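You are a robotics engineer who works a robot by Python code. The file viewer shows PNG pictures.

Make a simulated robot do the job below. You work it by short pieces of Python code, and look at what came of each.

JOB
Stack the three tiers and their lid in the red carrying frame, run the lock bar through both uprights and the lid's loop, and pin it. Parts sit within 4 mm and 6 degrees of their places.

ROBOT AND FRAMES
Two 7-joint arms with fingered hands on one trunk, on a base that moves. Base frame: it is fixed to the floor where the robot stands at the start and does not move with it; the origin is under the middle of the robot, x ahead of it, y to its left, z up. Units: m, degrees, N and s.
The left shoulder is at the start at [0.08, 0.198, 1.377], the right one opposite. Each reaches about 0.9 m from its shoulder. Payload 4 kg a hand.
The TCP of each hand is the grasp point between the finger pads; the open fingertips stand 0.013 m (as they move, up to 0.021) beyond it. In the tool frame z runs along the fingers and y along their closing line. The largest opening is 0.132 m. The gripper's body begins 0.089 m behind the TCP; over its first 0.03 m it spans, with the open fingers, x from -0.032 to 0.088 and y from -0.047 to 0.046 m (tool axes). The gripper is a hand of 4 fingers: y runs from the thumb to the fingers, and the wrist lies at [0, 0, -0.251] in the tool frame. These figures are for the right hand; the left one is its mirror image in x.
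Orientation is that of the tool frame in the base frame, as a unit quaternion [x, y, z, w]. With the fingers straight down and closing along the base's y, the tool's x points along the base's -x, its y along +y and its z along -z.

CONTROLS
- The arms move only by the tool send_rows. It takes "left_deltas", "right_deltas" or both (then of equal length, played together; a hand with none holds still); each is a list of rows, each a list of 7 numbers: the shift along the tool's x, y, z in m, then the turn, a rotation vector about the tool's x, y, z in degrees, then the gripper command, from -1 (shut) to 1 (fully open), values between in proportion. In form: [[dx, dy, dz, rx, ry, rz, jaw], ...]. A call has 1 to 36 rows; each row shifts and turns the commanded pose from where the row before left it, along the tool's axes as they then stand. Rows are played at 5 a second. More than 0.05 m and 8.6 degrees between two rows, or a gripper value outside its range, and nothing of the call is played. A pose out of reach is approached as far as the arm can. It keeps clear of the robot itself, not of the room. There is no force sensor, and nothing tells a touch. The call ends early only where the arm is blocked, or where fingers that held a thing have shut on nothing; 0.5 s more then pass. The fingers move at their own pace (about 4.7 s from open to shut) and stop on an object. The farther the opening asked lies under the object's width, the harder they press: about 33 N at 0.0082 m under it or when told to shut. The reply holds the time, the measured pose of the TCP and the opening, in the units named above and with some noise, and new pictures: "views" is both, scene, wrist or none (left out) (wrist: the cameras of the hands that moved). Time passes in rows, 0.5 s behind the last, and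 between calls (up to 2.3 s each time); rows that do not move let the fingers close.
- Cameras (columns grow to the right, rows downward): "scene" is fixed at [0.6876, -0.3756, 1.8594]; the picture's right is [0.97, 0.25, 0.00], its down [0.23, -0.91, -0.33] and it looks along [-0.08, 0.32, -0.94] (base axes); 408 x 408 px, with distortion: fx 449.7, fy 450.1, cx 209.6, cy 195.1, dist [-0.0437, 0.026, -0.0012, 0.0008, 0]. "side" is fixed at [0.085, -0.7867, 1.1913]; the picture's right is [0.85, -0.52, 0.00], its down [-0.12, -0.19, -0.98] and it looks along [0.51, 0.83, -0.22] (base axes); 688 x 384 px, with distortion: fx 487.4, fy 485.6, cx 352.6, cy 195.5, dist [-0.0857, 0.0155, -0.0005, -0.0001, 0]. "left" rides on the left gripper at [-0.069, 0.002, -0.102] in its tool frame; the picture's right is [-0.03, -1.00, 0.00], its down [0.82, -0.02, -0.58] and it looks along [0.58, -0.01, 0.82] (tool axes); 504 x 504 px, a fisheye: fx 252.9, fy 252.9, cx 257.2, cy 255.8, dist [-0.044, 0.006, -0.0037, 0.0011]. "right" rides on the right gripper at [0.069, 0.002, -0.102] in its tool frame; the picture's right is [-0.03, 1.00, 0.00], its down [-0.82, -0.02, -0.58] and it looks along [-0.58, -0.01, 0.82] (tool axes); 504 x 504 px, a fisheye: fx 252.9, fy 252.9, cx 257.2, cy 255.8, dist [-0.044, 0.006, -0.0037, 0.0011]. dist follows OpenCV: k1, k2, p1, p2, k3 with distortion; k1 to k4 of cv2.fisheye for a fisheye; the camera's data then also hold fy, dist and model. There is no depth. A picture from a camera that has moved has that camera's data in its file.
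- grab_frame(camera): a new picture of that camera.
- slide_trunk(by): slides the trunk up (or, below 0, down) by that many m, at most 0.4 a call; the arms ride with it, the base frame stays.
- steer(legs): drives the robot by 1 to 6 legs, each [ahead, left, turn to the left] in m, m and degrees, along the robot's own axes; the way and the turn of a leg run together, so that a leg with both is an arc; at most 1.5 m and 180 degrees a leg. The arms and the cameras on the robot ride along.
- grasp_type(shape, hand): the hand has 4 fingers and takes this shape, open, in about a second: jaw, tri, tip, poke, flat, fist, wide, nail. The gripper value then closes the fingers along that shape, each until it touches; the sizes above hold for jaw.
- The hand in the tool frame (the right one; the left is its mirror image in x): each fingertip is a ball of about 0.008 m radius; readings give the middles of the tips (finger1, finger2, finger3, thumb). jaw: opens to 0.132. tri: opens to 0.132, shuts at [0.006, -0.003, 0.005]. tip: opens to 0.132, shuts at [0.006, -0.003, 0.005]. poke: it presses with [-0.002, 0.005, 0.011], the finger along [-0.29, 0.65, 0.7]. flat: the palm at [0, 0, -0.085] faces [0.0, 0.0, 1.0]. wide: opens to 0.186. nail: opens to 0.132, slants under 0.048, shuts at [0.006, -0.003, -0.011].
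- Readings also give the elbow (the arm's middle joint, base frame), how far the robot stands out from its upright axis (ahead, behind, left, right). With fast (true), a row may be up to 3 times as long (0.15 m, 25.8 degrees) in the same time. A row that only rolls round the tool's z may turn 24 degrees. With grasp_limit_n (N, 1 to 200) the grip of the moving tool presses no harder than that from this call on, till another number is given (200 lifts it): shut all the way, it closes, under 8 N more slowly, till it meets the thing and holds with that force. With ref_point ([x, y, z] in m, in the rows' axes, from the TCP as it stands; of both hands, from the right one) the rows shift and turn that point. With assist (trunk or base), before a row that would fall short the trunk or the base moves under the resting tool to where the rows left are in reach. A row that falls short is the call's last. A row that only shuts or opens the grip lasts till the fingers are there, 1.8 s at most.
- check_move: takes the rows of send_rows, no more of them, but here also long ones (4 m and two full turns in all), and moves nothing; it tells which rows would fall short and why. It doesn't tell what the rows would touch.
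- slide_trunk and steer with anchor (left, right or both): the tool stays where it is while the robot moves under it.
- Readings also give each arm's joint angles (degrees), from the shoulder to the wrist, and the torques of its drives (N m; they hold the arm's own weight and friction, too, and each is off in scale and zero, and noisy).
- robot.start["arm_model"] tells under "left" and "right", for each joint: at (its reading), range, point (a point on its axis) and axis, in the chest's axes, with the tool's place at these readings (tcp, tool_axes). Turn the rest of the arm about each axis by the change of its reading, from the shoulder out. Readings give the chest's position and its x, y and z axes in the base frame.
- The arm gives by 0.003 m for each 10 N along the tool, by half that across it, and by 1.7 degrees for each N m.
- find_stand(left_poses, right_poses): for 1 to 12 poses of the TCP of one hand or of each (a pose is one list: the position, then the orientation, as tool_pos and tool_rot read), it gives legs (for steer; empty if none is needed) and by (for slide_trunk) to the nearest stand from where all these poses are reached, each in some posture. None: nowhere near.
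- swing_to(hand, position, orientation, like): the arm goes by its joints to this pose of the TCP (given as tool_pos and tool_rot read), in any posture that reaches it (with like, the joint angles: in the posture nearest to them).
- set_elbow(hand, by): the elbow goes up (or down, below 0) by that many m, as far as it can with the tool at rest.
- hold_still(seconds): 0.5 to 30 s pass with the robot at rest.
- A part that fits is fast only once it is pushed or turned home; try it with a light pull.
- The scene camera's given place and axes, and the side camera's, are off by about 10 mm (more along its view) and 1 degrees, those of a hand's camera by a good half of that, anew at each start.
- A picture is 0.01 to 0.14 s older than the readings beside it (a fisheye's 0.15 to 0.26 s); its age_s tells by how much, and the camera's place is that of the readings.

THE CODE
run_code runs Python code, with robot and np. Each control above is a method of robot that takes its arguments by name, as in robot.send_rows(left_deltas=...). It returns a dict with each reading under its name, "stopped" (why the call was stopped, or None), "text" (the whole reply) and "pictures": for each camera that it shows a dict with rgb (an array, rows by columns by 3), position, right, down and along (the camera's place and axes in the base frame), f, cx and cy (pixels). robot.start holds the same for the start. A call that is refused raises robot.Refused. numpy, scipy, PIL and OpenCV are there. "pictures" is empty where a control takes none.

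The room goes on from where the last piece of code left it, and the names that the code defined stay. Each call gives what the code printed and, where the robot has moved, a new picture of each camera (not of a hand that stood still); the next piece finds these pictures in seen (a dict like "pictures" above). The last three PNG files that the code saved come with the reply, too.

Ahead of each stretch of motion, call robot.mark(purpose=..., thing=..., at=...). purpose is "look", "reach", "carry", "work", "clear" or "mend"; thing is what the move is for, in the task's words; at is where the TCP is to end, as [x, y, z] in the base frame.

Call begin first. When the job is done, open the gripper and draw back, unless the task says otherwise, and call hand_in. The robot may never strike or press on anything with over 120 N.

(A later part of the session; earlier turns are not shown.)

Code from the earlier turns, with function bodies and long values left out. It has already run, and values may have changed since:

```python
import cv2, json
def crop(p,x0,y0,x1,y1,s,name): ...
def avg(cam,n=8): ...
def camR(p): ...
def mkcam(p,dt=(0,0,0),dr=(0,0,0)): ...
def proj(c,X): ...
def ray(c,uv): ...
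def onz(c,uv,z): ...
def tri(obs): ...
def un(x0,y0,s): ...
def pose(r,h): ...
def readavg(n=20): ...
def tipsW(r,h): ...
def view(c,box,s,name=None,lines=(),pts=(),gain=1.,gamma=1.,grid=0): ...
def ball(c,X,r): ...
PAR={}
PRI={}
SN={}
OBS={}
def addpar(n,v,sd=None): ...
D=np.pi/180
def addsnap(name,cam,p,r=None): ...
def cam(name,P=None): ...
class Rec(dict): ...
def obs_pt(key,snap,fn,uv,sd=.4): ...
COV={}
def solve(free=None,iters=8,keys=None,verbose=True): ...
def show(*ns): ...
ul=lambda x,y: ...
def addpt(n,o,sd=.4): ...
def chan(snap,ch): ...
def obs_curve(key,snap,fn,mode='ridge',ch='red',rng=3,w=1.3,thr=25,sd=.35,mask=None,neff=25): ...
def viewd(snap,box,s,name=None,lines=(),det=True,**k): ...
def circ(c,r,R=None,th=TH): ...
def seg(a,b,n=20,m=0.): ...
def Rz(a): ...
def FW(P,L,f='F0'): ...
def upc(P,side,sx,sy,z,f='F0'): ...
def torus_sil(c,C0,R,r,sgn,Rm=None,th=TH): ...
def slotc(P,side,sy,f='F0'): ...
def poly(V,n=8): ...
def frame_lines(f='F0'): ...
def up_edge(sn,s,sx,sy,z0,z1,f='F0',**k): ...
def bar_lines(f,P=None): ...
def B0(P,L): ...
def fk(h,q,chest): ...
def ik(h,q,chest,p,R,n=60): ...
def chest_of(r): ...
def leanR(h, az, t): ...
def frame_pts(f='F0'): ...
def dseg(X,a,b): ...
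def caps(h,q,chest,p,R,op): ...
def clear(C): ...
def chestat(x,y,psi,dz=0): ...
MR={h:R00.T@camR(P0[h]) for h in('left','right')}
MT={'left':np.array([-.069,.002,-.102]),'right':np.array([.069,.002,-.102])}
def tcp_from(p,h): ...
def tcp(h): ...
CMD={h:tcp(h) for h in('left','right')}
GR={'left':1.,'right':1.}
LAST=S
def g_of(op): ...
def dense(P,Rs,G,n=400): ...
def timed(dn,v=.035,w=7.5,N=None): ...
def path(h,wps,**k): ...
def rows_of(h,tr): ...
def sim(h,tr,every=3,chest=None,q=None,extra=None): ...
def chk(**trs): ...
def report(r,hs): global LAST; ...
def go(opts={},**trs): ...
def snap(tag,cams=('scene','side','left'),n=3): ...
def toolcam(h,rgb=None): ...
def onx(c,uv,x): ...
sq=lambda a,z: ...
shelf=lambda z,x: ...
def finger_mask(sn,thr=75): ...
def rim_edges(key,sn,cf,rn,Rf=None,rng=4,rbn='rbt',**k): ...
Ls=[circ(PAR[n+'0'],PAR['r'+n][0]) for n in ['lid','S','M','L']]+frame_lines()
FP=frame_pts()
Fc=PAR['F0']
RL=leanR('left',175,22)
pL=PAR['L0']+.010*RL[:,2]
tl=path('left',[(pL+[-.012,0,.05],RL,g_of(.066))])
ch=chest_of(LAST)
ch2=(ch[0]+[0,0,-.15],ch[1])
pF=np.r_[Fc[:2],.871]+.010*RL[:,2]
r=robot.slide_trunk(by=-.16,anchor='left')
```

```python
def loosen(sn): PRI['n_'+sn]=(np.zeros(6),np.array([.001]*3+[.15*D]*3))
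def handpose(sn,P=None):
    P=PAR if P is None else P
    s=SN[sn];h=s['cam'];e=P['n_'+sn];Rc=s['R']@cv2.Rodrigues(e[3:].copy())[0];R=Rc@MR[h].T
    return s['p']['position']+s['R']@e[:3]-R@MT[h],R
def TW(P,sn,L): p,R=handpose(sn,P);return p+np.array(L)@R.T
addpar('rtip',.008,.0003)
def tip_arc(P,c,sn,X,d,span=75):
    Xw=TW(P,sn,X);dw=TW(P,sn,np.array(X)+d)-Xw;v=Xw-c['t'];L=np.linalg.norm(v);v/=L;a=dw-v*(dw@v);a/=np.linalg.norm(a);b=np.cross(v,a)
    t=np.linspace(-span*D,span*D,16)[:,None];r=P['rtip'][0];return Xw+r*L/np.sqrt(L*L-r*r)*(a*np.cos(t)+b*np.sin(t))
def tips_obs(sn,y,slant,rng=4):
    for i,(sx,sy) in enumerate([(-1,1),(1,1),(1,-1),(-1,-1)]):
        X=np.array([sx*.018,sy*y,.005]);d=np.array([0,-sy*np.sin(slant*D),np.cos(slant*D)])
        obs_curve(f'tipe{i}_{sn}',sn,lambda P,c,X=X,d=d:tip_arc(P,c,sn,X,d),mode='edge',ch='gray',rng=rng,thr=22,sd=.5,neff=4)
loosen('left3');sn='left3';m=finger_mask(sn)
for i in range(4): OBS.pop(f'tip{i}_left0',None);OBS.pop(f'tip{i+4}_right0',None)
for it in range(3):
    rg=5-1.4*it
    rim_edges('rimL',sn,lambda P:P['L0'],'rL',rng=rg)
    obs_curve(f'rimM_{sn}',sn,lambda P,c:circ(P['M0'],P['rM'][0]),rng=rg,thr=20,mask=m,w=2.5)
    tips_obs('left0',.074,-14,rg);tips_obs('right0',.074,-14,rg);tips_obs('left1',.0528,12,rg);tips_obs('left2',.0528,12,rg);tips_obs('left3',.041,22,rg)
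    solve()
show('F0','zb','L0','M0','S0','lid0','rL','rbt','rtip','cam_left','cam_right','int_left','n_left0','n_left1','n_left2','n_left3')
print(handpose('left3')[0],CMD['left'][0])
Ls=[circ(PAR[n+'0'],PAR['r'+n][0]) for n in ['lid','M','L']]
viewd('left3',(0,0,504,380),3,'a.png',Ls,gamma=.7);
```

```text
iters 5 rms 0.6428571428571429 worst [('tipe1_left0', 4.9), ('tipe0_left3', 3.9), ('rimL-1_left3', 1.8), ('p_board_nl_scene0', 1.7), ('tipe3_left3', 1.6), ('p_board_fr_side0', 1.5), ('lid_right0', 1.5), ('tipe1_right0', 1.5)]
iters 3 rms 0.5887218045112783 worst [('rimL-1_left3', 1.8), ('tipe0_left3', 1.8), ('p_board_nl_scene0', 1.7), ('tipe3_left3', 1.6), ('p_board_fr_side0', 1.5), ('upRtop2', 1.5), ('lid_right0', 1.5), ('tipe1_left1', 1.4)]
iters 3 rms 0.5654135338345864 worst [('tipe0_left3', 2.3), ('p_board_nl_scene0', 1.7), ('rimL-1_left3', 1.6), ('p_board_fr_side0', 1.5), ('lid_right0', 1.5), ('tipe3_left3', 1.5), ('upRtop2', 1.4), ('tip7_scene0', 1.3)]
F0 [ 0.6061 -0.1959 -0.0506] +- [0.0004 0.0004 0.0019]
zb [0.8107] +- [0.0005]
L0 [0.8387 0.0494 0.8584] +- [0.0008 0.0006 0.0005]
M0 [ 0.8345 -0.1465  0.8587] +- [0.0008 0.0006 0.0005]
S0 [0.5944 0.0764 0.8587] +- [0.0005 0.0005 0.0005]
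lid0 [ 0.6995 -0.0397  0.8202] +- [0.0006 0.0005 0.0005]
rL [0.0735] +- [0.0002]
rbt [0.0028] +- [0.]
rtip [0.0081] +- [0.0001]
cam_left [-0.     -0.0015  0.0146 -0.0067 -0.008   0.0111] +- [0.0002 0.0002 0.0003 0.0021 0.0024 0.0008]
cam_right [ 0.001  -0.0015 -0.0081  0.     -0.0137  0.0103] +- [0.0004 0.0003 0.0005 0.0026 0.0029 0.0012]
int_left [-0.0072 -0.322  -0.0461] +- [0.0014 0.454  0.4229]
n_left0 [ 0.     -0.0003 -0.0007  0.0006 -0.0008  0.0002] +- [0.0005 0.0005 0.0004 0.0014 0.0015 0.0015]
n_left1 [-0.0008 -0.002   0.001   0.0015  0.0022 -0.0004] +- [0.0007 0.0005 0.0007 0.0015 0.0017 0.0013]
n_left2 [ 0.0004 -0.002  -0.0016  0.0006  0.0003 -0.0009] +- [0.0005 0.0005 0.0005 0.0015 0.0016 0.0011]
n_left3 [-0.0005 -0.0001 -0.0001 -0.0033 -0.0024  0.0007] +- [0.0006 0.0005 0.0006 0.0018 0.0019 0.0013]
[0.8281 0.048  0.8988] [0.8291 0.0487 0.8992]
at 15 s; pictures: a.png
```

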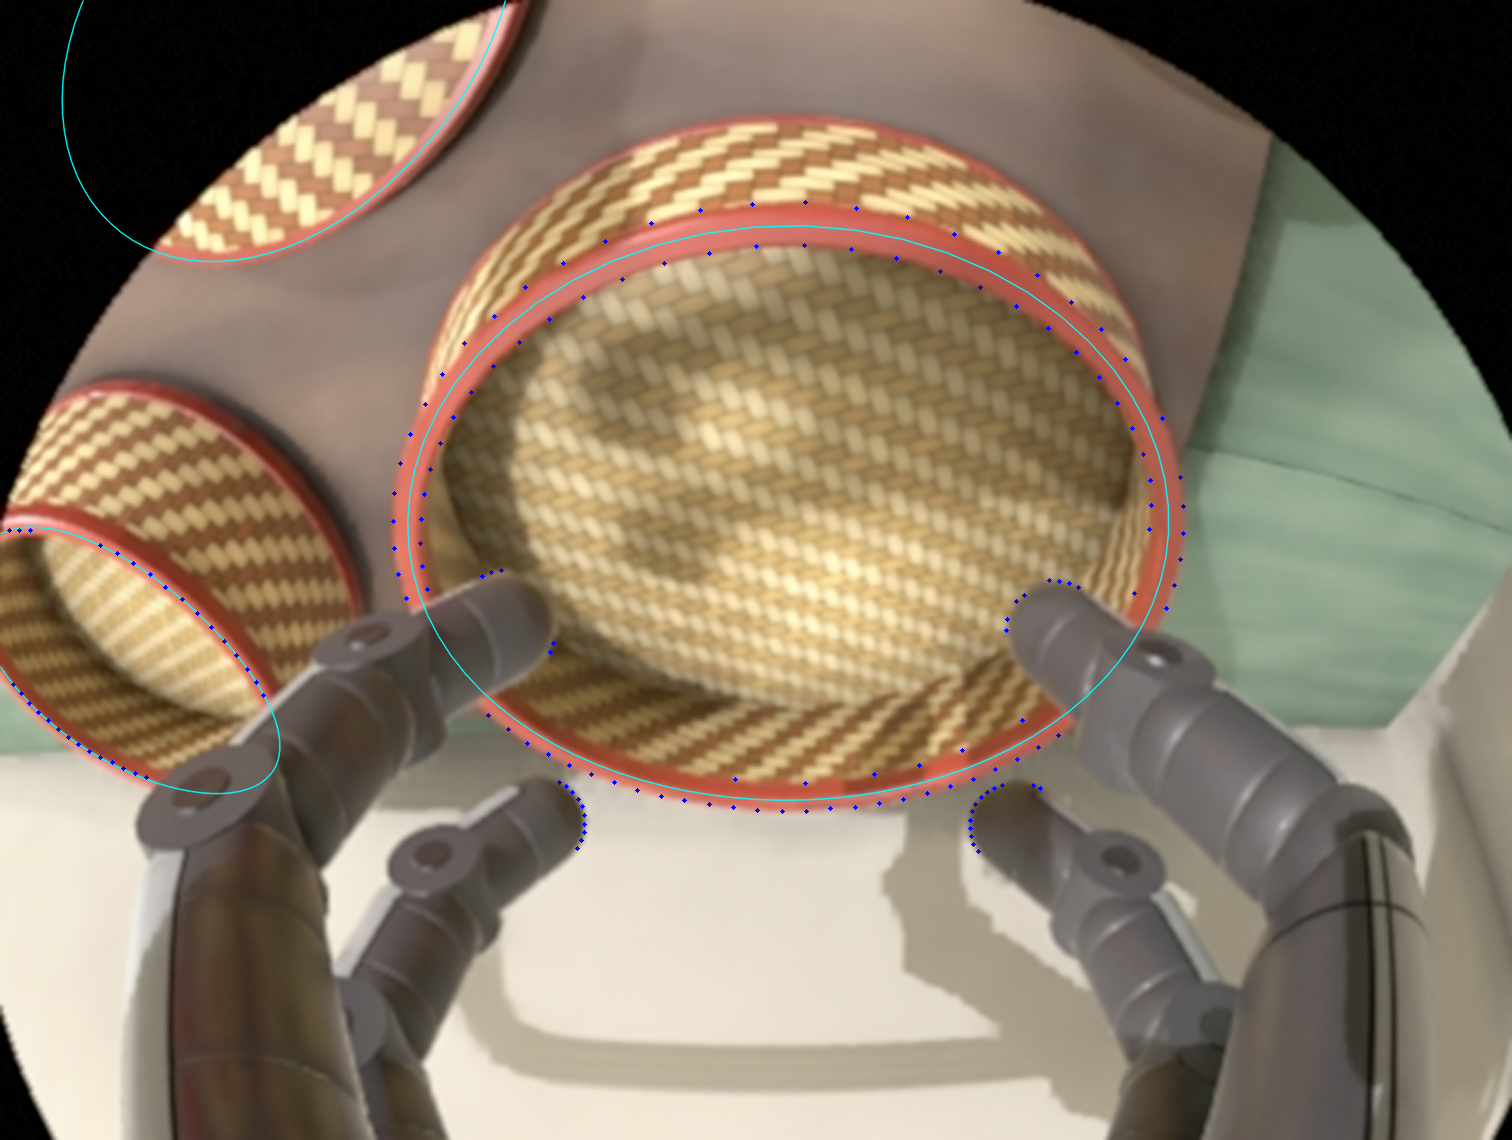

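```python
pL=PAR['L0']+.0105*RL[:,2]+(CMD['left'][0]-handpose('left3')[0])
robot.mark(purpose='reach',thing='large tier',at=pL.tolist())
tl=path('left',[(pL+[-.001,0,.025],RL,g_of(.07)),(pL,RL,g_of(.078))],v=.02)
tl+=[(pL,RL,g_of(.108))]
r=go(left=tl);snap(4)
view(cam('left4'),(0,40,504,380),3,'a.png',gamma=.7);
```

```text
t 21.2 stopped None chest [0.1372, -0.0016, 1.2237]
left tcp [0.8426 0.0487 0.8507] err mm [-1.  -1.1  1.7] deg [-0.13  0.25  0.02] read [0.8416, 0.0473, 0.851] open 0.1111 
 q [3.1, 22.5, 21.5, 74.6, 136.6, 119.5, 56.5] tau [0.18, 14.3, 10.05, 5.69, -0.2, -0.44, 0.05] 
 tips [[-0.018, 0.0553, 0.0078], [0.0175, 0.0567, 0.0077], [0.0177, -0.0576, 0.0061], [-0.0183, -0.0536, 0.0052]]
at 21 s; pictures: scene, left, side, a.png
```

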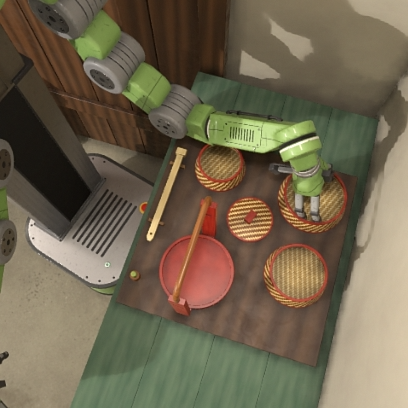

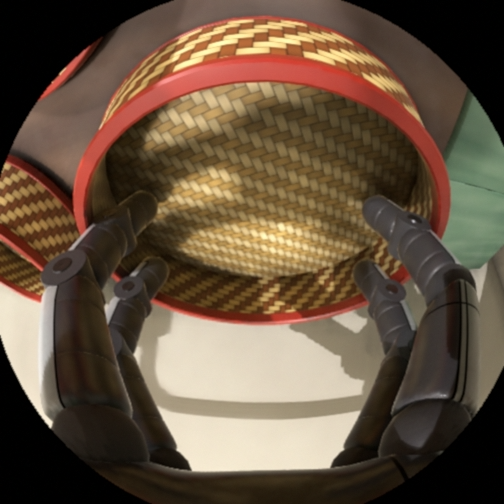

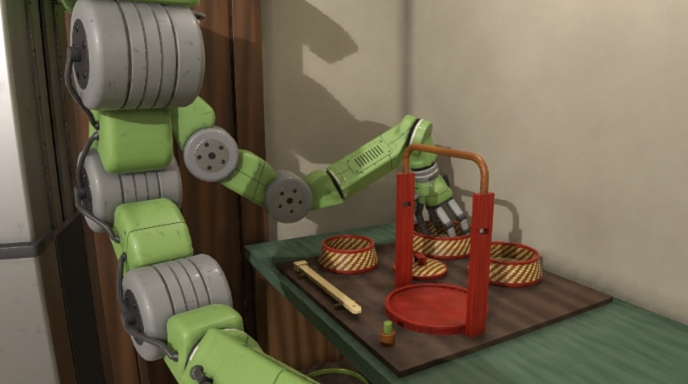

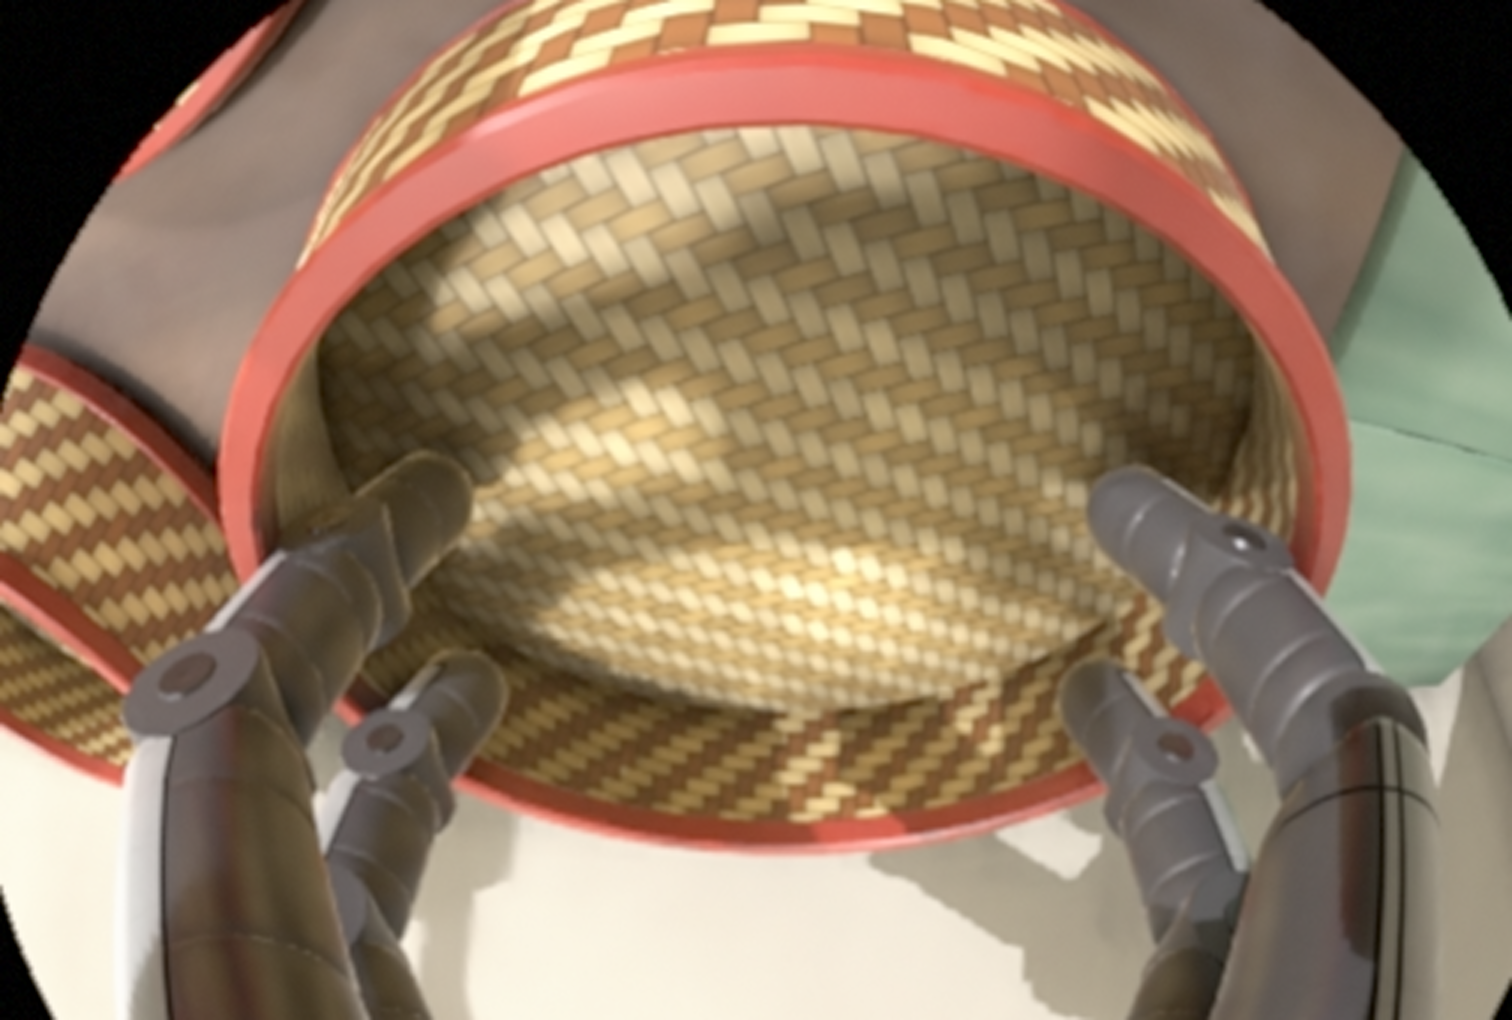

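```python
def tiltR(v): return cv2.Rodrigues(np.array([v[0],v[1],0.]))[0]
def fit_tier(n,tag,guess,cams=('left','scene','side'),extra=(),rngs=(8,5,3,2.5)):
    nm=f'{n}_{tag}';addpar(nm,np.r_[guess,0,0] if len(guess)==3 else guess);loosen(f'left{tag}')
    for rg in rngs:
        for k in cams:
            sn=f'{k}{tag}'
            if k=='left': rim_edges('rim'+n,sn,lambda P:P[nm][:3],'r'+n,Rf=lambda P:tiltR(P[nm][3:]),rng=rg)
            else: obs_curve(f'rim{n}_{sn}',sn,lambda P,c:circ(P[nm][:3],P['r'+n][0],tiltR(P[nm][3:])),rng=max(1.5,rg*.4),thr=20)
        solve(free=[nm,f'n_left{tag}',*extra],verbose=False)
    p,R=handpose(f'left{tag}');v=PAR[nm]
    print(nm,v[:3],'tilt deg',v[3:]/D,'hand',p,'in tool',R.T@(v[:3]-p),'sd',COV[nm][:3])
    return v
fit_tier('L',4,PAR['L0'])
Fc=PAR['F0'];pF=np.r_[Fc[:2],.871]+.0105*RL[:,2]
robot.mark(purpose='carry',thing='large tier',at=pF.tolist())
r=go(left=path('left',[(pL+[0,0,.022],)],v=.012));snap(5)
fit_tier('L',5,PAR['L_4'][:3]+[0,0,.022])
viewd('left5',(0,0,504,380),3,'a.png',gamma=.7);
```

```text
L_4 [0.8378 0.049  0.8586] tilt deg [-0.0609  0.1997] hand [0.8424 0.0475 0.8493] in tool [-0.0009 -0.0011 -0.0103] sd [0.0002 0.0003 0.0003]
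t 22.1 stopped stopped in row 3 (left hand): the held thing left the tool; the commanded pose is now the measured one chest [0.1372, -0.0014, 1.2237]
left tcp [0.8426 0.0506 0.861 ] err mm [ -1.    0.8 -10. ] deg [ 0.16 -0.1   0.06] read [0.8419, 0.0483, 0.8609] open 0.0957 
 q [3.2, 22.5, 22.5, 75.0, 135.5, 121.2, 55.3] tau [0.19, 15.31, 10.62, 5.98, 0.14, -0.33, 0.08] 
 tips [[-0.0186, 0.0584, 0.0054], [0.0179, 0.0566, 0.0054], [0.018, -0.0562, 0.0058], [-0.018, -0.061, 0.005]]
time_s: 22.1
left_tool_pos: [0.8419, 0.0483, 0.8609]
left_tool_rot: [0.98, -0.043, 0.192, 0.009]
left_opening: 0.0957
left_shape: jaw
left_fingertips: [[-0.0186, 0.0584, 0.0054], [0.0179, 0.0566, 0.0054], [0.018, -0.0562, 0.0058], [-0.018, -0.061, 0.005]]
left_joint angles: [3.2, 22.5, 22.5, 75.0, 135.5, 121.2, 55.3]
left_joint torques: [0.19, 15.31, 10.62, 5.98, 0.14, -0.33, 0.08]
left_elbow: [0.469, 0.1196, 0.9732]
right_tool_pos: [0.2183, -0.5751, 0.7108]
right_tool_rot: [-0.293, 0.956, 0.0, 0.0]
right_opening: 0.1319
right_shape: jaw
right_fingertips: [[0.0181, 0.0729, 0.0046], [-0.0175, 0.0739, 0.0051], [-0.0181, -0.0743, 0.0052], [0.0175, -0.0741, 0.0051]]
right_joint angles: [64.7, -25.1, 63.0, 59.5, 139.0, 120.3, -65.9]
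right_joint torques: [0.36, 7.09, 10.68, 5.83, 0.0, -0.06, 0.06]
right_elbow: [0.1675, -0.2697, 0.9585]
left joints allow a turn about the tool's z of: [230.0, -120.0]
trunk travel left (down, up): [-0.632, 0.208]
robot x, y, heading: [0.1336, 0.0026, -15.8]
stands out: [0.707, 0.275, 0.317, 0.608]
chest position: [0.1372, -0.0014, 1.2237]
chest axes: [[0.9611, -0.2761, -0.0016], [0.2761, 0.9611, 0.0006], [0.0014, -0.001, 1.0]]
stopped in row 3 (left hand): the held thing left the tool; the commanded pose is now the measured one
L_5 [0.8385 0.0486 0.8574] tilt deg [-0.5923  0.898 ] hand [0.8435 0.0484 0.8599] in tool [-0.0055  0.0003  0.0005] sd [0.0002 0.0003 0.0003]
at 22 s; pictures: scene, left, side, a.png
```

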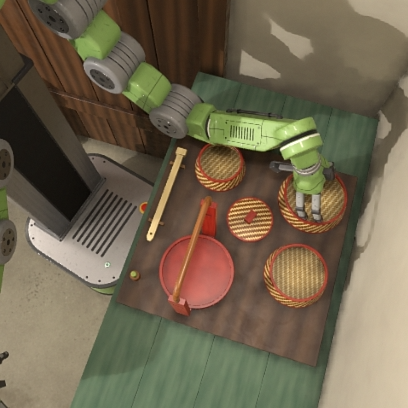

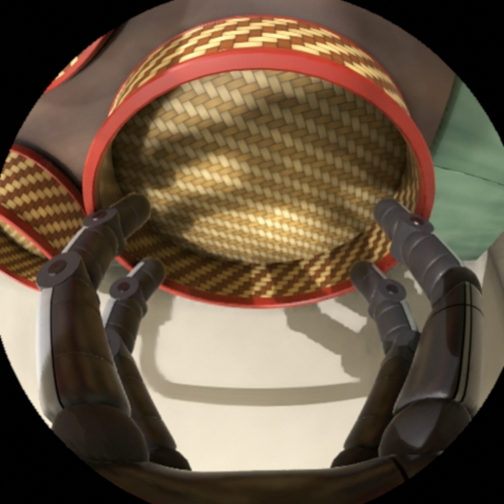

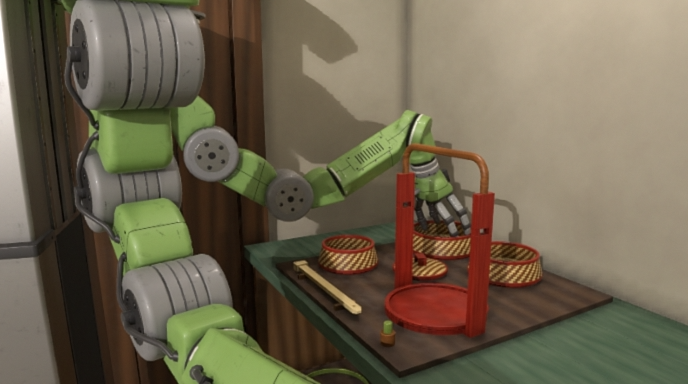

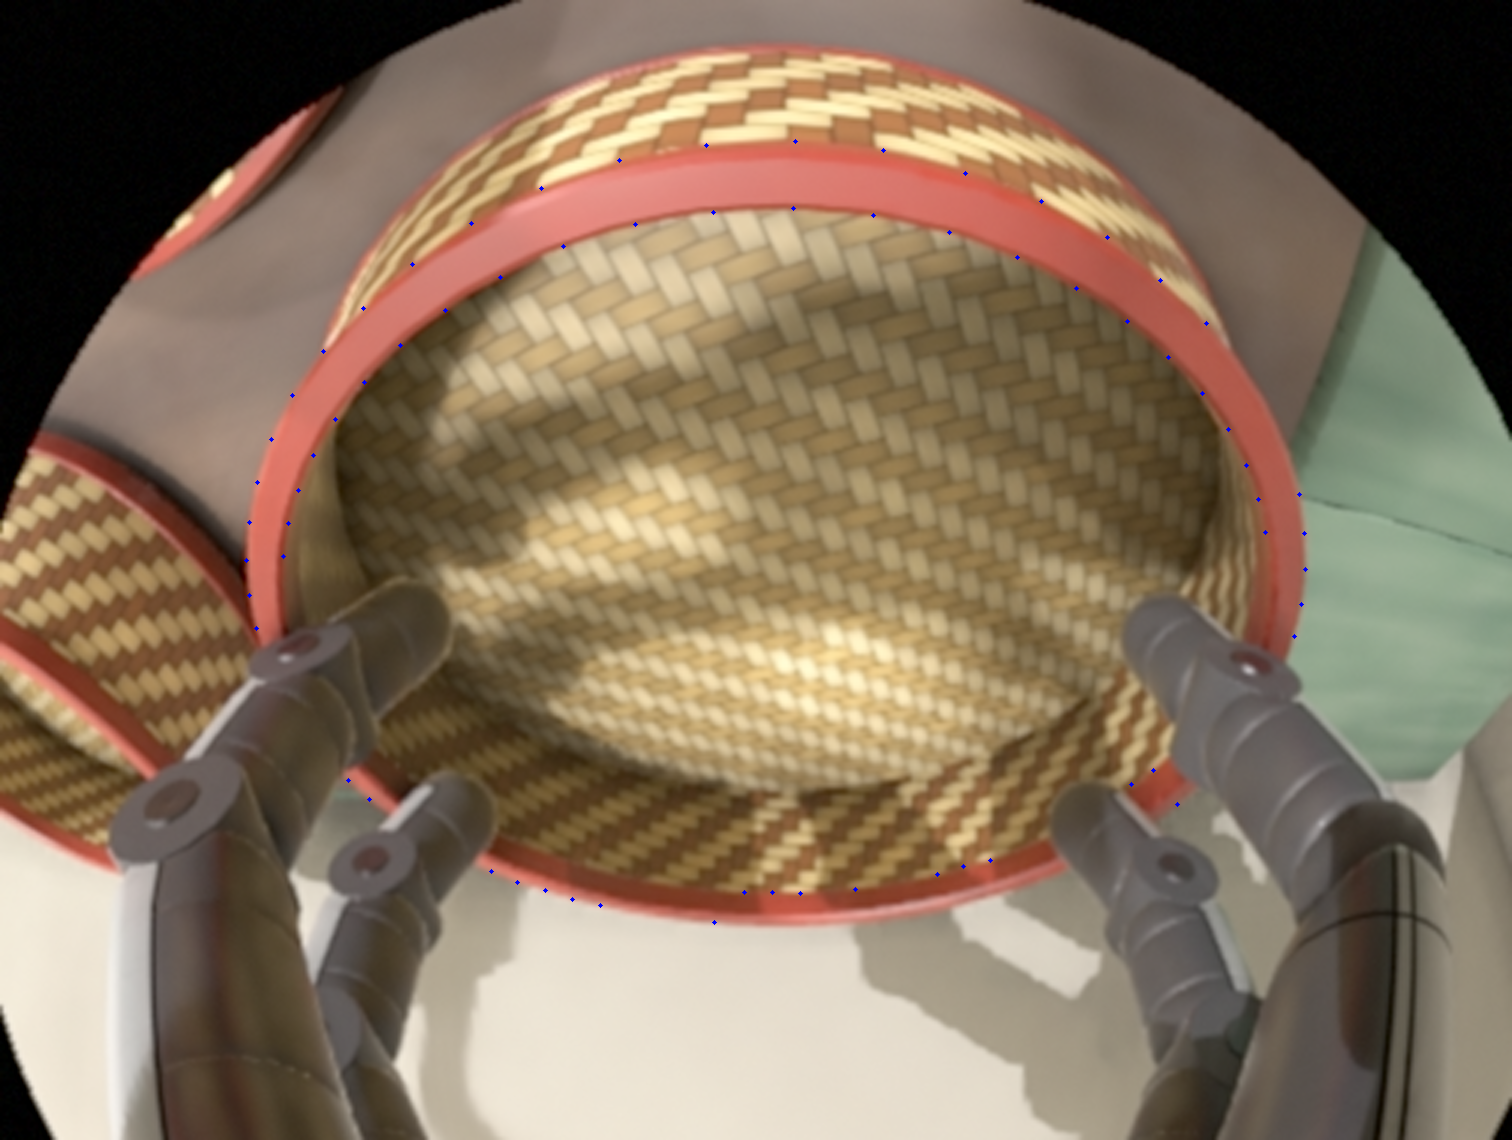

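```python
def finger_pts(op,wide=False):
    y=op/2+.008
    pip=np.interp(y,[.008,.041,.0525,.074,.101],[.040,.054,.057,.056,.066]);dip=np.interp(y,[.008,.041,.0525,.074,.101],[.025,.051,.059,.068,.086])
    dz=-.014 if wide else 0
    if wide: pip=max(pip,.068);dip=max(dip,y*.5+.038)
    return [(y,.005+dz),(dip,-.018+dz),(pip,-.05+dz*.6),(.025,-.093)]
WIDE=[False]
def caps(h,q,chest,p,R,op):
    _,_,pts,ax=fk(h,q,chest);s=1 if h=='right' else -1;W=lambda v:p+R@np.array(v)
    if WIDE[0]: op=op/.132*.186
    C=[('l1',pts[1],pts[2],.07),('l2',pts[2],pts[3],.07),('fa',pts[3],pts[4],.05),('fa',pts[4],pts[5],.044),('wr',pts[5],pts[5],.056),('neck',pts[5],W([0,0,-.12]),.04),
       ('body',W([-.012,-.022,-.105]),W([-.012,.022,-.105]),.025),('body',W([.012,-.022,-.105]),W([.012,.022,-.105]),.025),('cam',W([s*.03,0,-.11]),W([s*.072,0,-.106]),.02)]
    f=finger_pts(op,WIDE[0])
    for sx in(-1,1):
        for sy in(-1,1):
            for i,r in enumerate((.0085,.0095,.0105)): C.append((f'f{i}',W([sx*.018,sy*f[i][0],f[i][1]]),W([sx*.018,sy*f[i+1][0],f[i+1][1]]),r))
    return C
def clearall(C):
    o={}
    for n,a,b,r in C: o[n]=min(o.get(n,9),(dseg(FP[:,:3],a,b)-FP[:,3]).min()-r)
    return {k:int(round(v*1e3)) for k,v in o.items() if v<.05}
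FP=frame_pts();WIDE[0]=True;ch=chest_of(LAST)
for nm,z,op in(('L',.857,.165),('M',.903,.146)):
  for az in(135,140,145,177,210,215):
    for t in(28,34):
        R=leanR('left',az,t);o=[]
        for dz in(0,.035):
            p=np.r_[Fc[:2],z+dz]+.01*R[:,2];q,e=ik('left',[-35,-5,50,69,125,120,az-85],ch,p,R,100);o.append(clearall(caps('left',q,ch,p,R,op/.186*.132)))
        print(nm,az,t,np.round(q[4:]),round(e,3),*o)
```

```text
L 135 28 [138. 119.  52.] 0.0 {'fa': 34, 'wr': 22, 'neck': 19, 'body': 17, 'cam': 39, 'f0': 16, 'f1': 8, 'f2': 7} {'fa': 35, 'wr': 23, 'neck': 19, 'body': 17, 'cam': 39, 'f0': 16, 'f1': 8, 'f2': 7}
L 135 34 [143. 111.  56.] 0.0 {'fa': 43, 'wr': 31, 'neck': 19, 'body': 14, 'cam': 39, 'f0': 15, 'f1': 6, 'f2': 5} {'fa': 50, 'wr': 38, 'neck': 19, 'body': 14, 'cam': 39, 'f0': 15, 'f1': 6, 'f2': 5}
L 140 28 [135. 119.  57.] 0.0 {'fa': 41, 'wr': 29, 'neck': 25, 'body': 20, 'cam': 45, 'f0': 9, 'f1': 5, 'f2': 7} {'fa': 41, 'wr': 29, 'neck': 25, 'body': 20, 'cam': 45, 'f0': 9, 'f1': 5, 'f2': 7}
L 140 34 [139. 111.  62.] 0.0 {'wr': 39, 'neck': 25, 'body': 19, 'cam': 46, 'f0': 8, 'f1': 3, 'f2': 6} {'wr': 45, 'neck': 25, 'body': 19, 'cam': 46, 'f0': 8, 'f1': 3, 'f2': 6}
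L 145 28 [132. 120.  62.] 0.0 {'fa': 46, 'wr': 34, 'neck': 31, 'body': 25, 'f0': 3, 'f1': 1, 'f2': 6} {'fa': 47, 'wr': 35, 'neck': 31, 'body': 25, 'f0': 3, 'f1': 1, 'f2': 6}
L 145 34 [135. 111.  67.] 0.0 {'wr': 47, 'neck': 31, 'body': 24, 'f0': 2, 'f1': 0, 'f2': 3} {'neck': 31, 'body': 24, 'f0': 2, 'f1': 0, 'f2': 3}
L 177 28 [111. 128.  90.] 0.0 {'body': 49, 'f0': -5, 'f1': 2, 'f2': 16} {'neck': 44, 'body': 49, 'f0': -5, 'f1': 2, 'f2': 16}
L 177 34 [109. 122.  95.] 0.0 {'f0': -5, 'f1': 1, 'f2': 16} {'f0': -5, 'f1': 1, 'f2': 16}
L 210 28 [ 95. 142. 114.] 0.0 {'fa': 46, 'wr': 34, 'neck': 30, 'body': 24, 'f0': 4, 'f1': 2, 'f2': 6} {'fa': 46, 'wr': 34, 'neck': 30, 'body': 24, 'f0': 4, 'f1': 2, 'f2': 6}
L 210 34 [ 90. 139. 117.] 0.0 {'wr': 46, 'neck': 30, 'body': 23, 'f0': 3, 'f1': 1, 'f2': 4} {'neck': 30, 'body': 23, 'f0': 3, 'f1': 1, 'f2': 4}
L 215 28 [ 93. 144. 118.] 0.0 {'fa': 40, 'wr': 28, 'neck': 24, 'body': 20, 'cam': 44, 'f0': 10, 'f1': 5, 'f2': 7} {'fa': 40, 'wr': 28, 'neck': 24, 'body': 20, 'cam': 44, 'f0': 10, 'f1': 5, 'f2': 7}
L 215 34 [ 89. 142. 120.] 0.0 {'fa': 49, 'wr': 37, 'neck': 24, 'body': 18, 'cam': 45, 'f0': 9, 'f1': 4, 'f2': 6} {'wr': 44, 'neck': 24, 'body': 18, 'cam': 45, 'f0': 9, 'f1': 4, 'f2': 6}
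M 135 28 [133. 129.  46.] 0.0 {'fa': 38, 'wr': 26, 'neck': 19, 'body': 17, 'cam': 39, 'f0': 16, 'f1': 8, 'f2': 7} {'wr': 43, 'neck': 7, 'body': 17, 'cam': 39, 'f0': 16, 'f1': 8, 'f2': 7}
M 135 34 [138. 120.  51.] 0.0 {'wr': 39, 'neck': 19, 'body': 14, 'cam': 39, 'f0': 15, 'f1': 6, 'f2': 5} {'neck': 19, 'body': 14, 'cam': 39, 'f0': 15, 'f1': 6, 'f2': 5}
M 140 28 [130. 129.  51.] 0.0 {'fa': 44, 'wr': 32, 'neck': 24, 'body': 20, 'cam': 45, 'f0': 10, 'f1': 6, 'f2': 7} {'wr': 48, 'neck': 11, 'body': 20, 'cam': 45, 'f0': 10, 'f1': 6, 'f2': 7}
M 140 34 [134. 120.  56.] 0.0 {'wr': 46, 'neck': 25, 'body': 19, 'cam': 46, 'f0': 9, 'f1': 5, 'f2': 6} {'neck': 23, 'body': 19, 'cam': 46, 'f0': 9, 'f1': 5, 'f2': 6}
M 145 28 [126. 129.  56.] 0.0 {'fa': 50, 'wr': 38, 'neck': 28, 'body': 25, 'f0': 5, 'f1': 4, 'f2': 6} {'neck': 14, 'body': 25, 'f0': 5, 'f1': 4, 'f2': 6}
M 145 34 [130. 120.  61.] 0.0 {'neck': 31, 'body': 24, 'f0': 5, 'f1': 4, 'f2': 3} {'neck': 26, 'body': 24, 'f0': 5, 'f1': 4, 'f2': 4}
M 177 28 [105. 136.  83.] 0.0 {'neck': 39, 'body': 49, 'f0': 4, 'f1': 7, 'f2': 16} {'neck': 23, 'body': 36, 'f0': 4, 'f1': 7, 'f2': 16}
M 177 34 [104. 130.  88.] 0.0 {'f0': 4, 'f1': 6, 'f2': 16} {'neck': 36, 'body': 44, 'f0': 4, 'f1': 6, 'f2': 16}
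M 210 28 [ 89. 148. 107.] 0.0 {'fa': 49, 'wr': 37, 'neck': 28, 'body': 24, 'f0': 6, 'f1': 5, 'f2': 6} {'neck': 13, 'body': 24, 'f0': 6, 'f1': 5, 'f2': 6}
M 210 34 [ 84. 146. 109.] 0.0 {'neck': 30, 'body': 23, 'f0': 5, 'f1': 4, 'f2': 4} {'neck': 26, 'body': 23, 'f0': 5, 'f1': 4, 'f2': 4}
M 215 28 [ 87. 150. 110.] 0.0 {'fa': 44, 'wr': 32, 'neck': 24, 'body': 20, 'cam': 44, 'f0': 11, 'f1': 7, 'f2': 7} {'wr': 48, 'neck': 10, 'body': 20, 'cam': 44, 'f0': 11, 'f1': 7, 'f2': 7}
M 215 34 [ 83. 148. 112.] 0.0 {'wr': 45, 'neck': 24, 'body': 18, 'cam': 45, 'f0': 10, 'f1': 5, 'f2': 6} {'neck': 23, 'body': 18, 'cam': 45, 'f0': 10, 'f1': 5, 'f2': 6}
at 22 s; pictures: none, as the robot has not moved
```

```python
RL=leanR('left',150,27);pL=PAR['L0']+[0,0,-.016]+.010*RL[:,2];print(pL)
WIDE[0]=False
p0,R0_=CMD['left']
tl=path('left',[(p0+[0,0,.012],R0_,g_of(.094)),(pL+[0,0,.048],RL,g_of(.094))],v=.012,w=6)
tl=[(p,R,g_of(.094)) for p,R,g in tl]
q=sim('left',tl);print(ik('left',q,ch,pL,RL))
print(robot.check_move(left_deltas=rows_of('left',tl+[(pL,RL,0.)]))['text'])
robot.mark(purpose='mend',thing='large tier',at=tl[-1][0].tolist())
r=go(left=tl)
r=robot.grasp_type(shape='wide',hand='left');GR['left']=1.;WIDE[0]=True;report(r,['left']);snap(6)
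fit_tier('L',6,PAR['L0'])
viewd('left6',(0,100,504,480),3,'a.png',gamma=.55);
```

```text
[0.8426 0.0472 0.8335]
0 [0.843 0.051 0.865] [  3  23  22  74 135 121  55] 0.0 fa 0.131 ymax 0.237 elb z 0.98 
3 [0.843 0.05  0.879] [  5  22  24  76 140 122  45] 0.0 fa 0.144 ymax 0.237 elb z 0.98 
6 [0.843 0.048 0.881] [  8  21  24  77 148 120  32] 0.0 fa 0.164 ymax 0.237 elb z 0.97 
7 [0.843 0.047 0.881] [  8  21  24  77 149 120  30] 0.0 fa 0.166 ymax 0.237 elb z 0.97 
(array([  8.4983,  19.4355,  19.7001,  76.551 , 154.434 , 110.0896,  34.2721]), np.float64(8.426268079375252e-05))
every row is in reach
left fingertips at the last pose, as now bent (base frame): [[0.801, 0.002, 0.821], [0.83, -0.013, 0.837], [0.886, 0.084, 0.837], [0.86, 0.104, 0.821]]
t 24.6 stopped None chest [0.1374, -0.0012, 1.2237]
left tcp [0.8436 0.0472 0.8814] err mm [ 0.9  0.1 -0.1] deg [ 0.05 -0.24 -0.15] read [0.8415, 0.0458, 0.8816] open 0.0932 
 q [8.4, 20.1, 24.9, 77.8, 149.4, 119.9, 30.1] tau [-0.14, 14.83, 10.78, 6.3, 0.21, -0.35, 0.09] 
 tips [[-0.0179, 0.0558, 0.0052], [0.0178, 0.0553, 0.0045], [0.018, -0.0541, 0.0055], [-0.0182, -0.0547, 0.0041]]
t 25.4 stopped None chest [0.1381, -0.0008, 1.2213]
left tcp [0.8438 0.0471 0.8811] err mm [ 1.1 -0.1 -0.4] deg [ 0.03 -0.21 -0.09] read [0.8419, 0.0456, 0.8812] open 0.16 
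 q [8.4, 20.1, 24.9, 77.8, 149.4, 119.9, 30.2] tau [0.02, 14.2, 11.11, 6.7, 0.1, -0.3, 0.07] 
 tips [[-0.0178, 0.1021, -0.0121], [0.0179, 0.1013, -0.0114], [0.0185, -0.1016, -0.0129], [-0.0171, -0.0999, -0.0109]]
L_6 [0.8322 0.0402 0.8583] tilt deg [-0.1588  0.1944] hand [0.844  0.0464 0.8805] in tool [-0.0165  0.0113  0.0164] sd [0.0002 0.0003 0.0002]
at 26 s; pictures: scene, left, side, a.png
```

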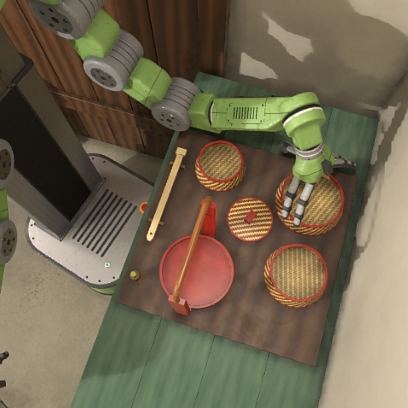

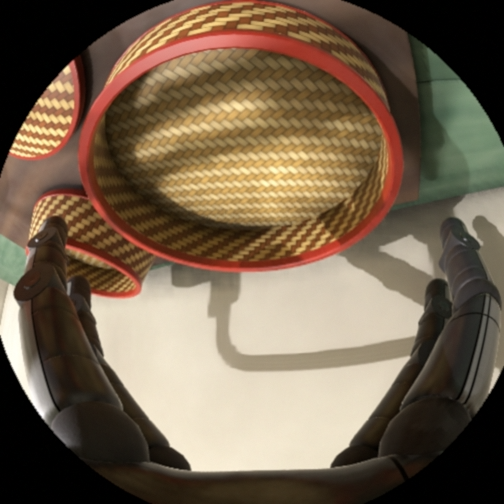

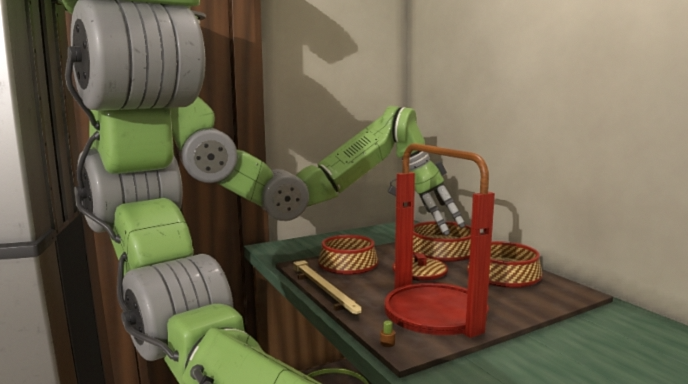

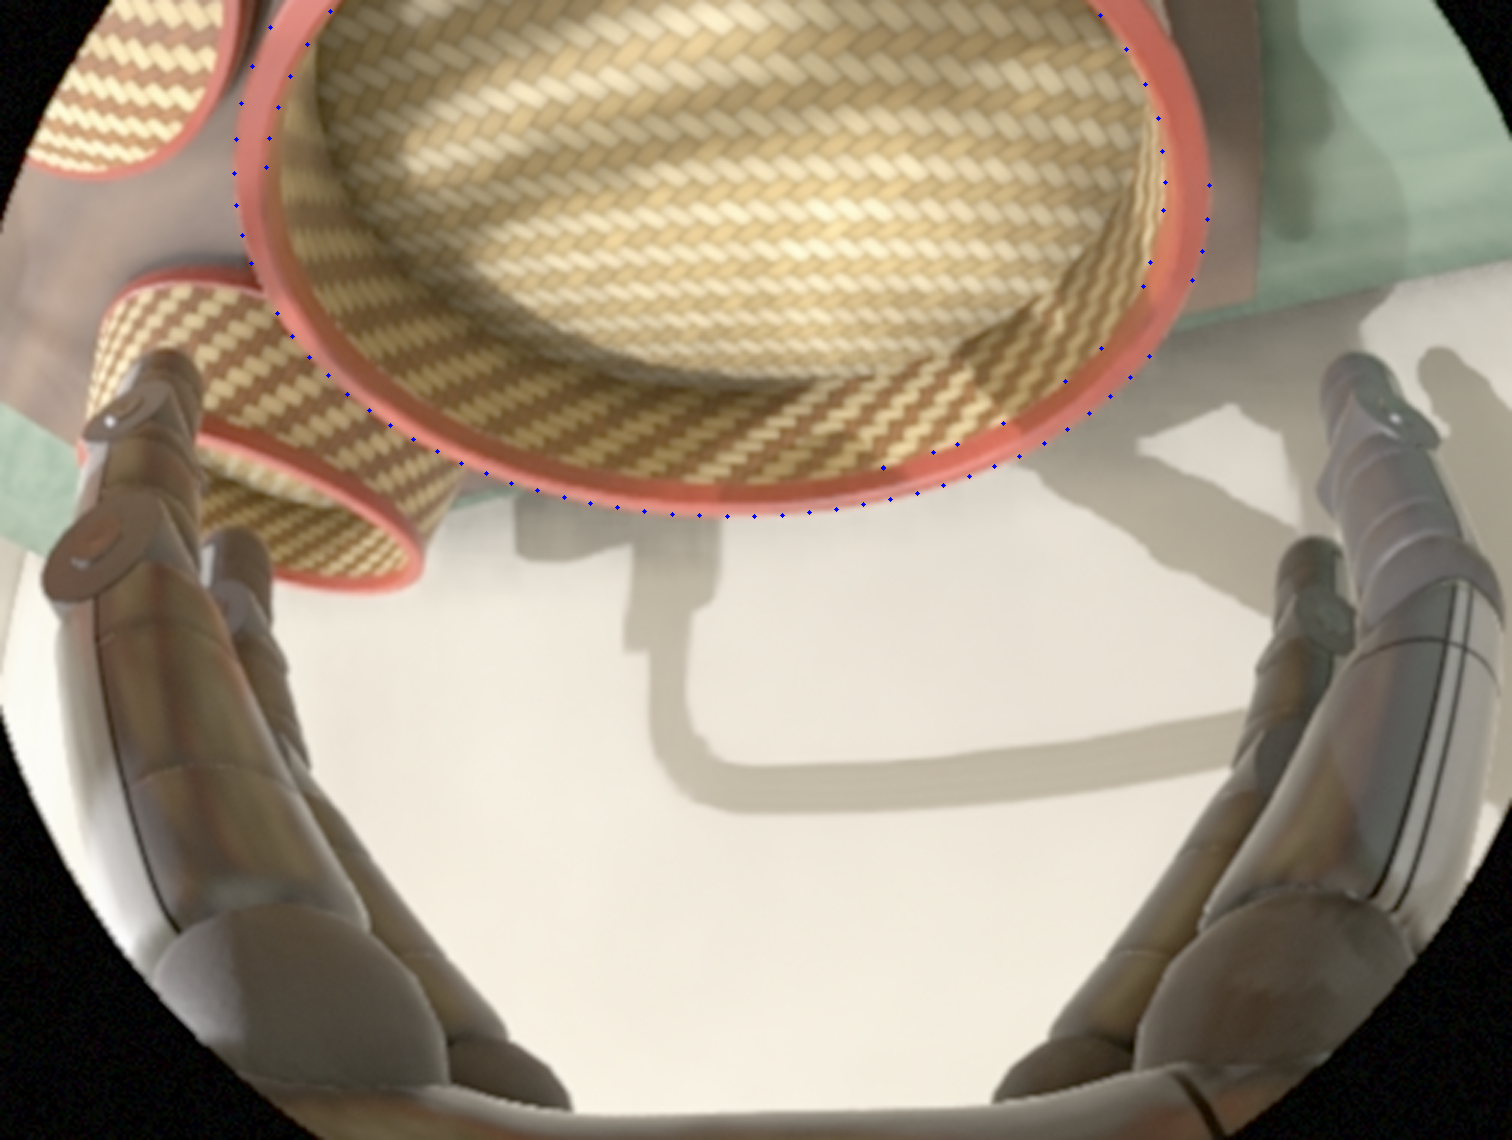

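```python
c=toolcam('left');u=un(0,100,3)
for q,x in [((122,408),-.028),((90,548),-.029),((1398,408),-.028),((1325,622),.008),((168,384),-.018),((1355,386),-.018)]: print(onx(c,u(*q),x))
def gw(op): return float(np.clip(op/.093-1,-1,1))
Lc=PAR['L_6'][:3].copy()
pL=Lc+[0,0,-.016]+.008*RL[:,2]+(CMD['left'][0]-handpose('left6')[0])
robot.mark(purpose='reach',thing='large tier',at=pL.tolist())
tl=path('left',[(pL+[.001,.001,.03],RL,gw(.183)),(pL,RL,gw(.174))],v=.02)
r=go(left=tl);snap(7);fit_tier('L',7,Lc)
viewd('left7',(0,100,504,480),3,'a.png',gamma=.55);
```

```text
[-0.028   0.0846 -0.0305]
[-0.029   0.0631 -0.0571]
[-0.028  -0.0803 -0.0272]
[ 0.008  -0.0838 -0.031 ]
[-0.018   0.102  -0.0061]
[-0.018  -0.0977 -0.0026]
t 27.1 stopped None chest [0.1377, -0.0008, 1.2213]
left tcp [0.8354 0.0375 0.8357] err mm [ 1.4 -1.6 -0.4] deg [-0.03 -0.16 -0.16] read [0.8344, 0.0373, 0.8365] open 0.1736 
 q [7.3, 17.3, 21.2, 78.6, 153.3, 111.5, 34.8] tau [0.32, 14.04, 10.68, 6.67, 0.18, -0.31, 0.06] 
 tips [[-0.0186, 0.0938, -0.0076], [0.0178, 0.0952, -0.0086], [0.0184, -0.0949, -0.0074], [-0.0174, -0.0952, -0.0091]]
L_7 [0.8322 0.0401 0.8583] tilt deg [-0.53    0.2414] hand [0.8344 0.0384 0.8367] in tool [ 0.0074 -0.0004 -0.0206] sd [0.0002 0.0003 0.0002]
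at 27 s; pictures: scene, left, side, a.png
```

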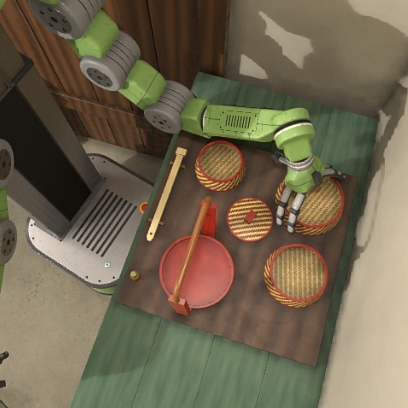

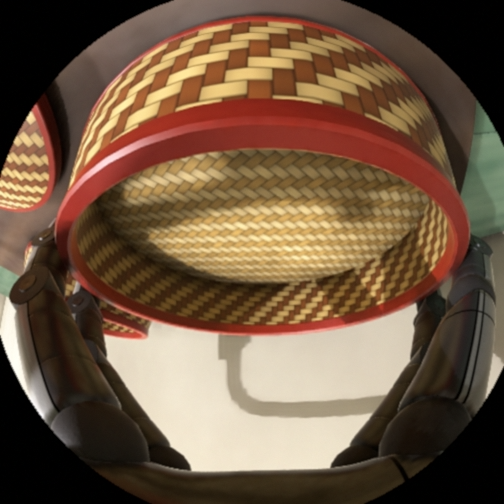

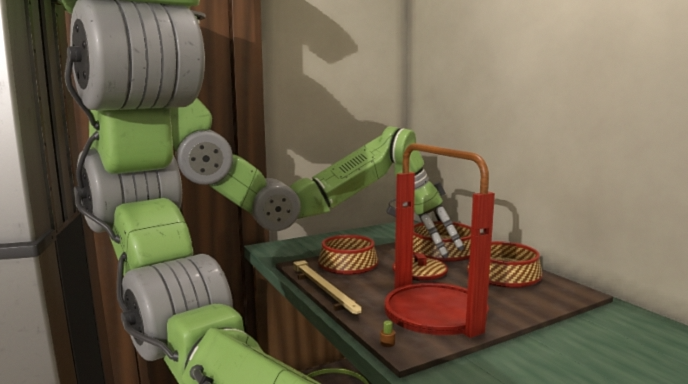

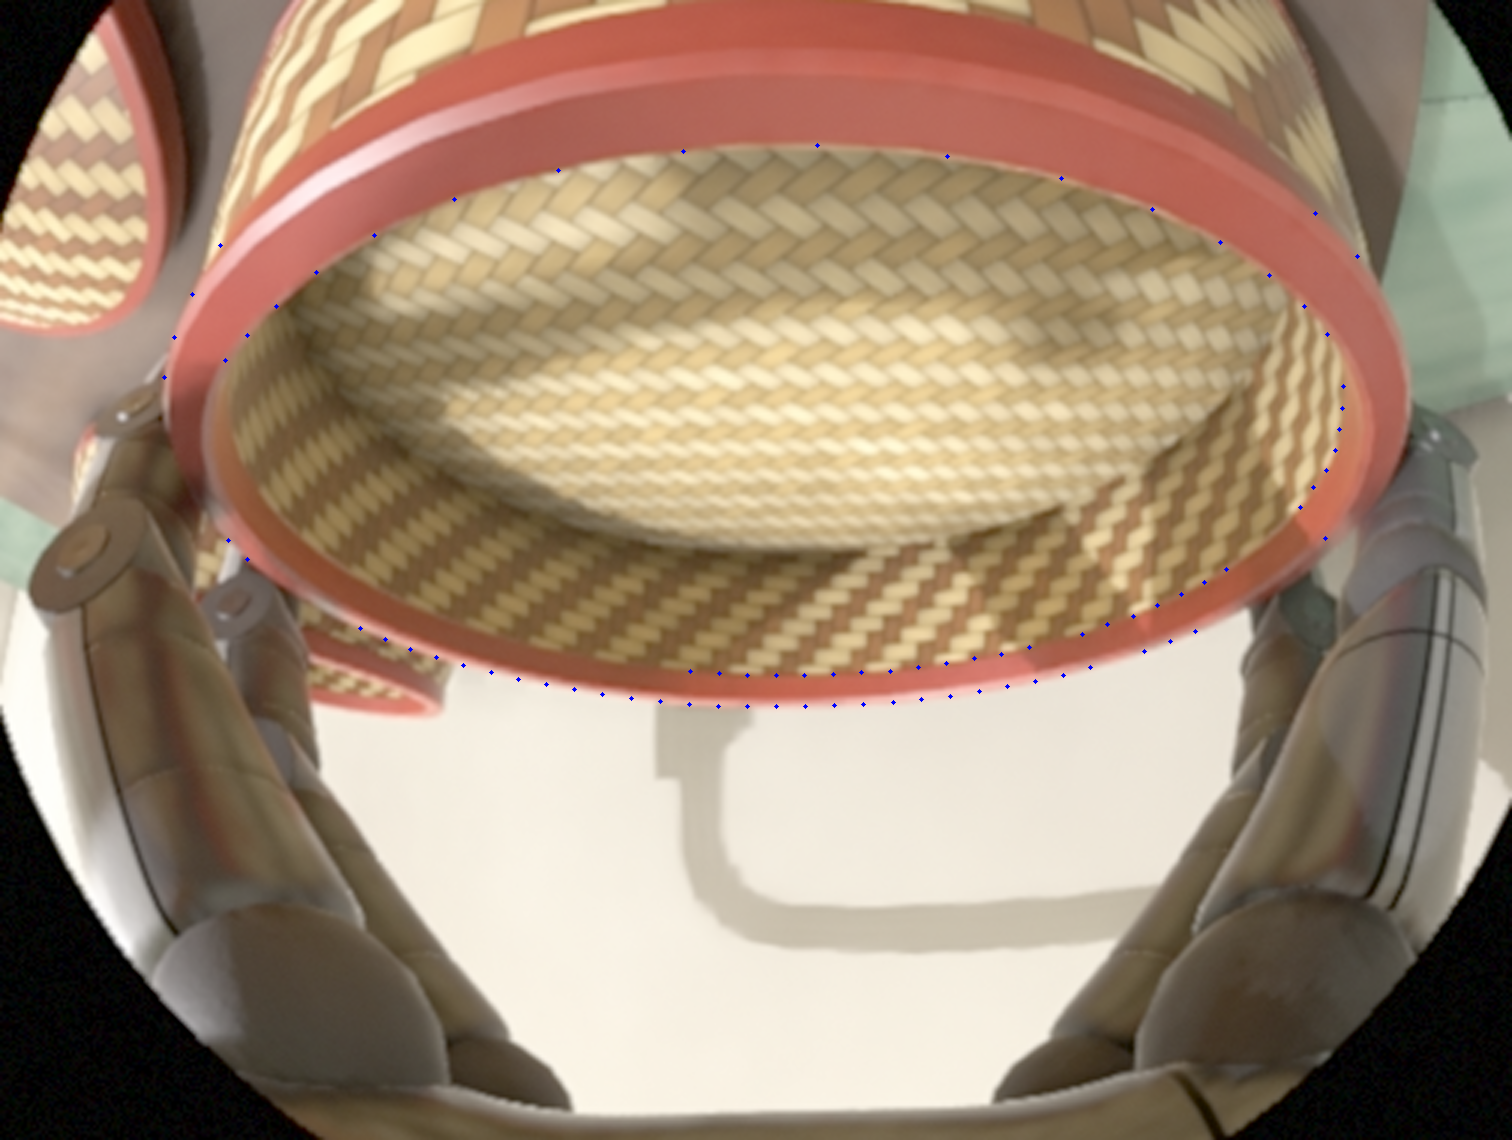

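```python
pL=CMD['left'][0]+[.0033,-.0015,.0056]
tl=[(pL,RL,gw(.174)),(pL,RL,gw(.12)),(pL,RL,gw(.12))]
r=go(dict(grasp_limit_n=20),left=tl);snap(8);fit_tier('L',8,Lc)
viewd('left8',(0,100,504,480),3,'a.png',gamma=.55);
```

```text
t 29.3 stopped None chest [0.1371, -0.0004, 1.2238]
left tcp [0.8377 0.0368 0.8459] err mm [ 0.4 -0.9  4.2] deg [ 0.15 -0.5  -0.22] read [0.836, 0.0354, 0.8459] open 0.1564 
 q [7.1, 18.2, 21.8, 78.1, 152.5, 112.8, 34.3] tau [-0.21, 12.11, 8.29, 4.58, 0.06, -0.01, 0.11] 
 tips [[-0.0179, 0.0853, -0.0034], [0.0182, 0.0783, 0.001], [0.0186, -0.0792, 0.0014], [-0.0187, -0.0863, -0.0027]]
L_8 [0.8324 0.0397 0.8585] tilt deg [-0.5691  0.1925] hand [0.8378 0.0368 0.8453] in tool [ 0.0006  0.0001 -0.0145] sd [0.0002 0.0003 0.0002]
at 29 s; pictures: scene, left, side, a.png
```

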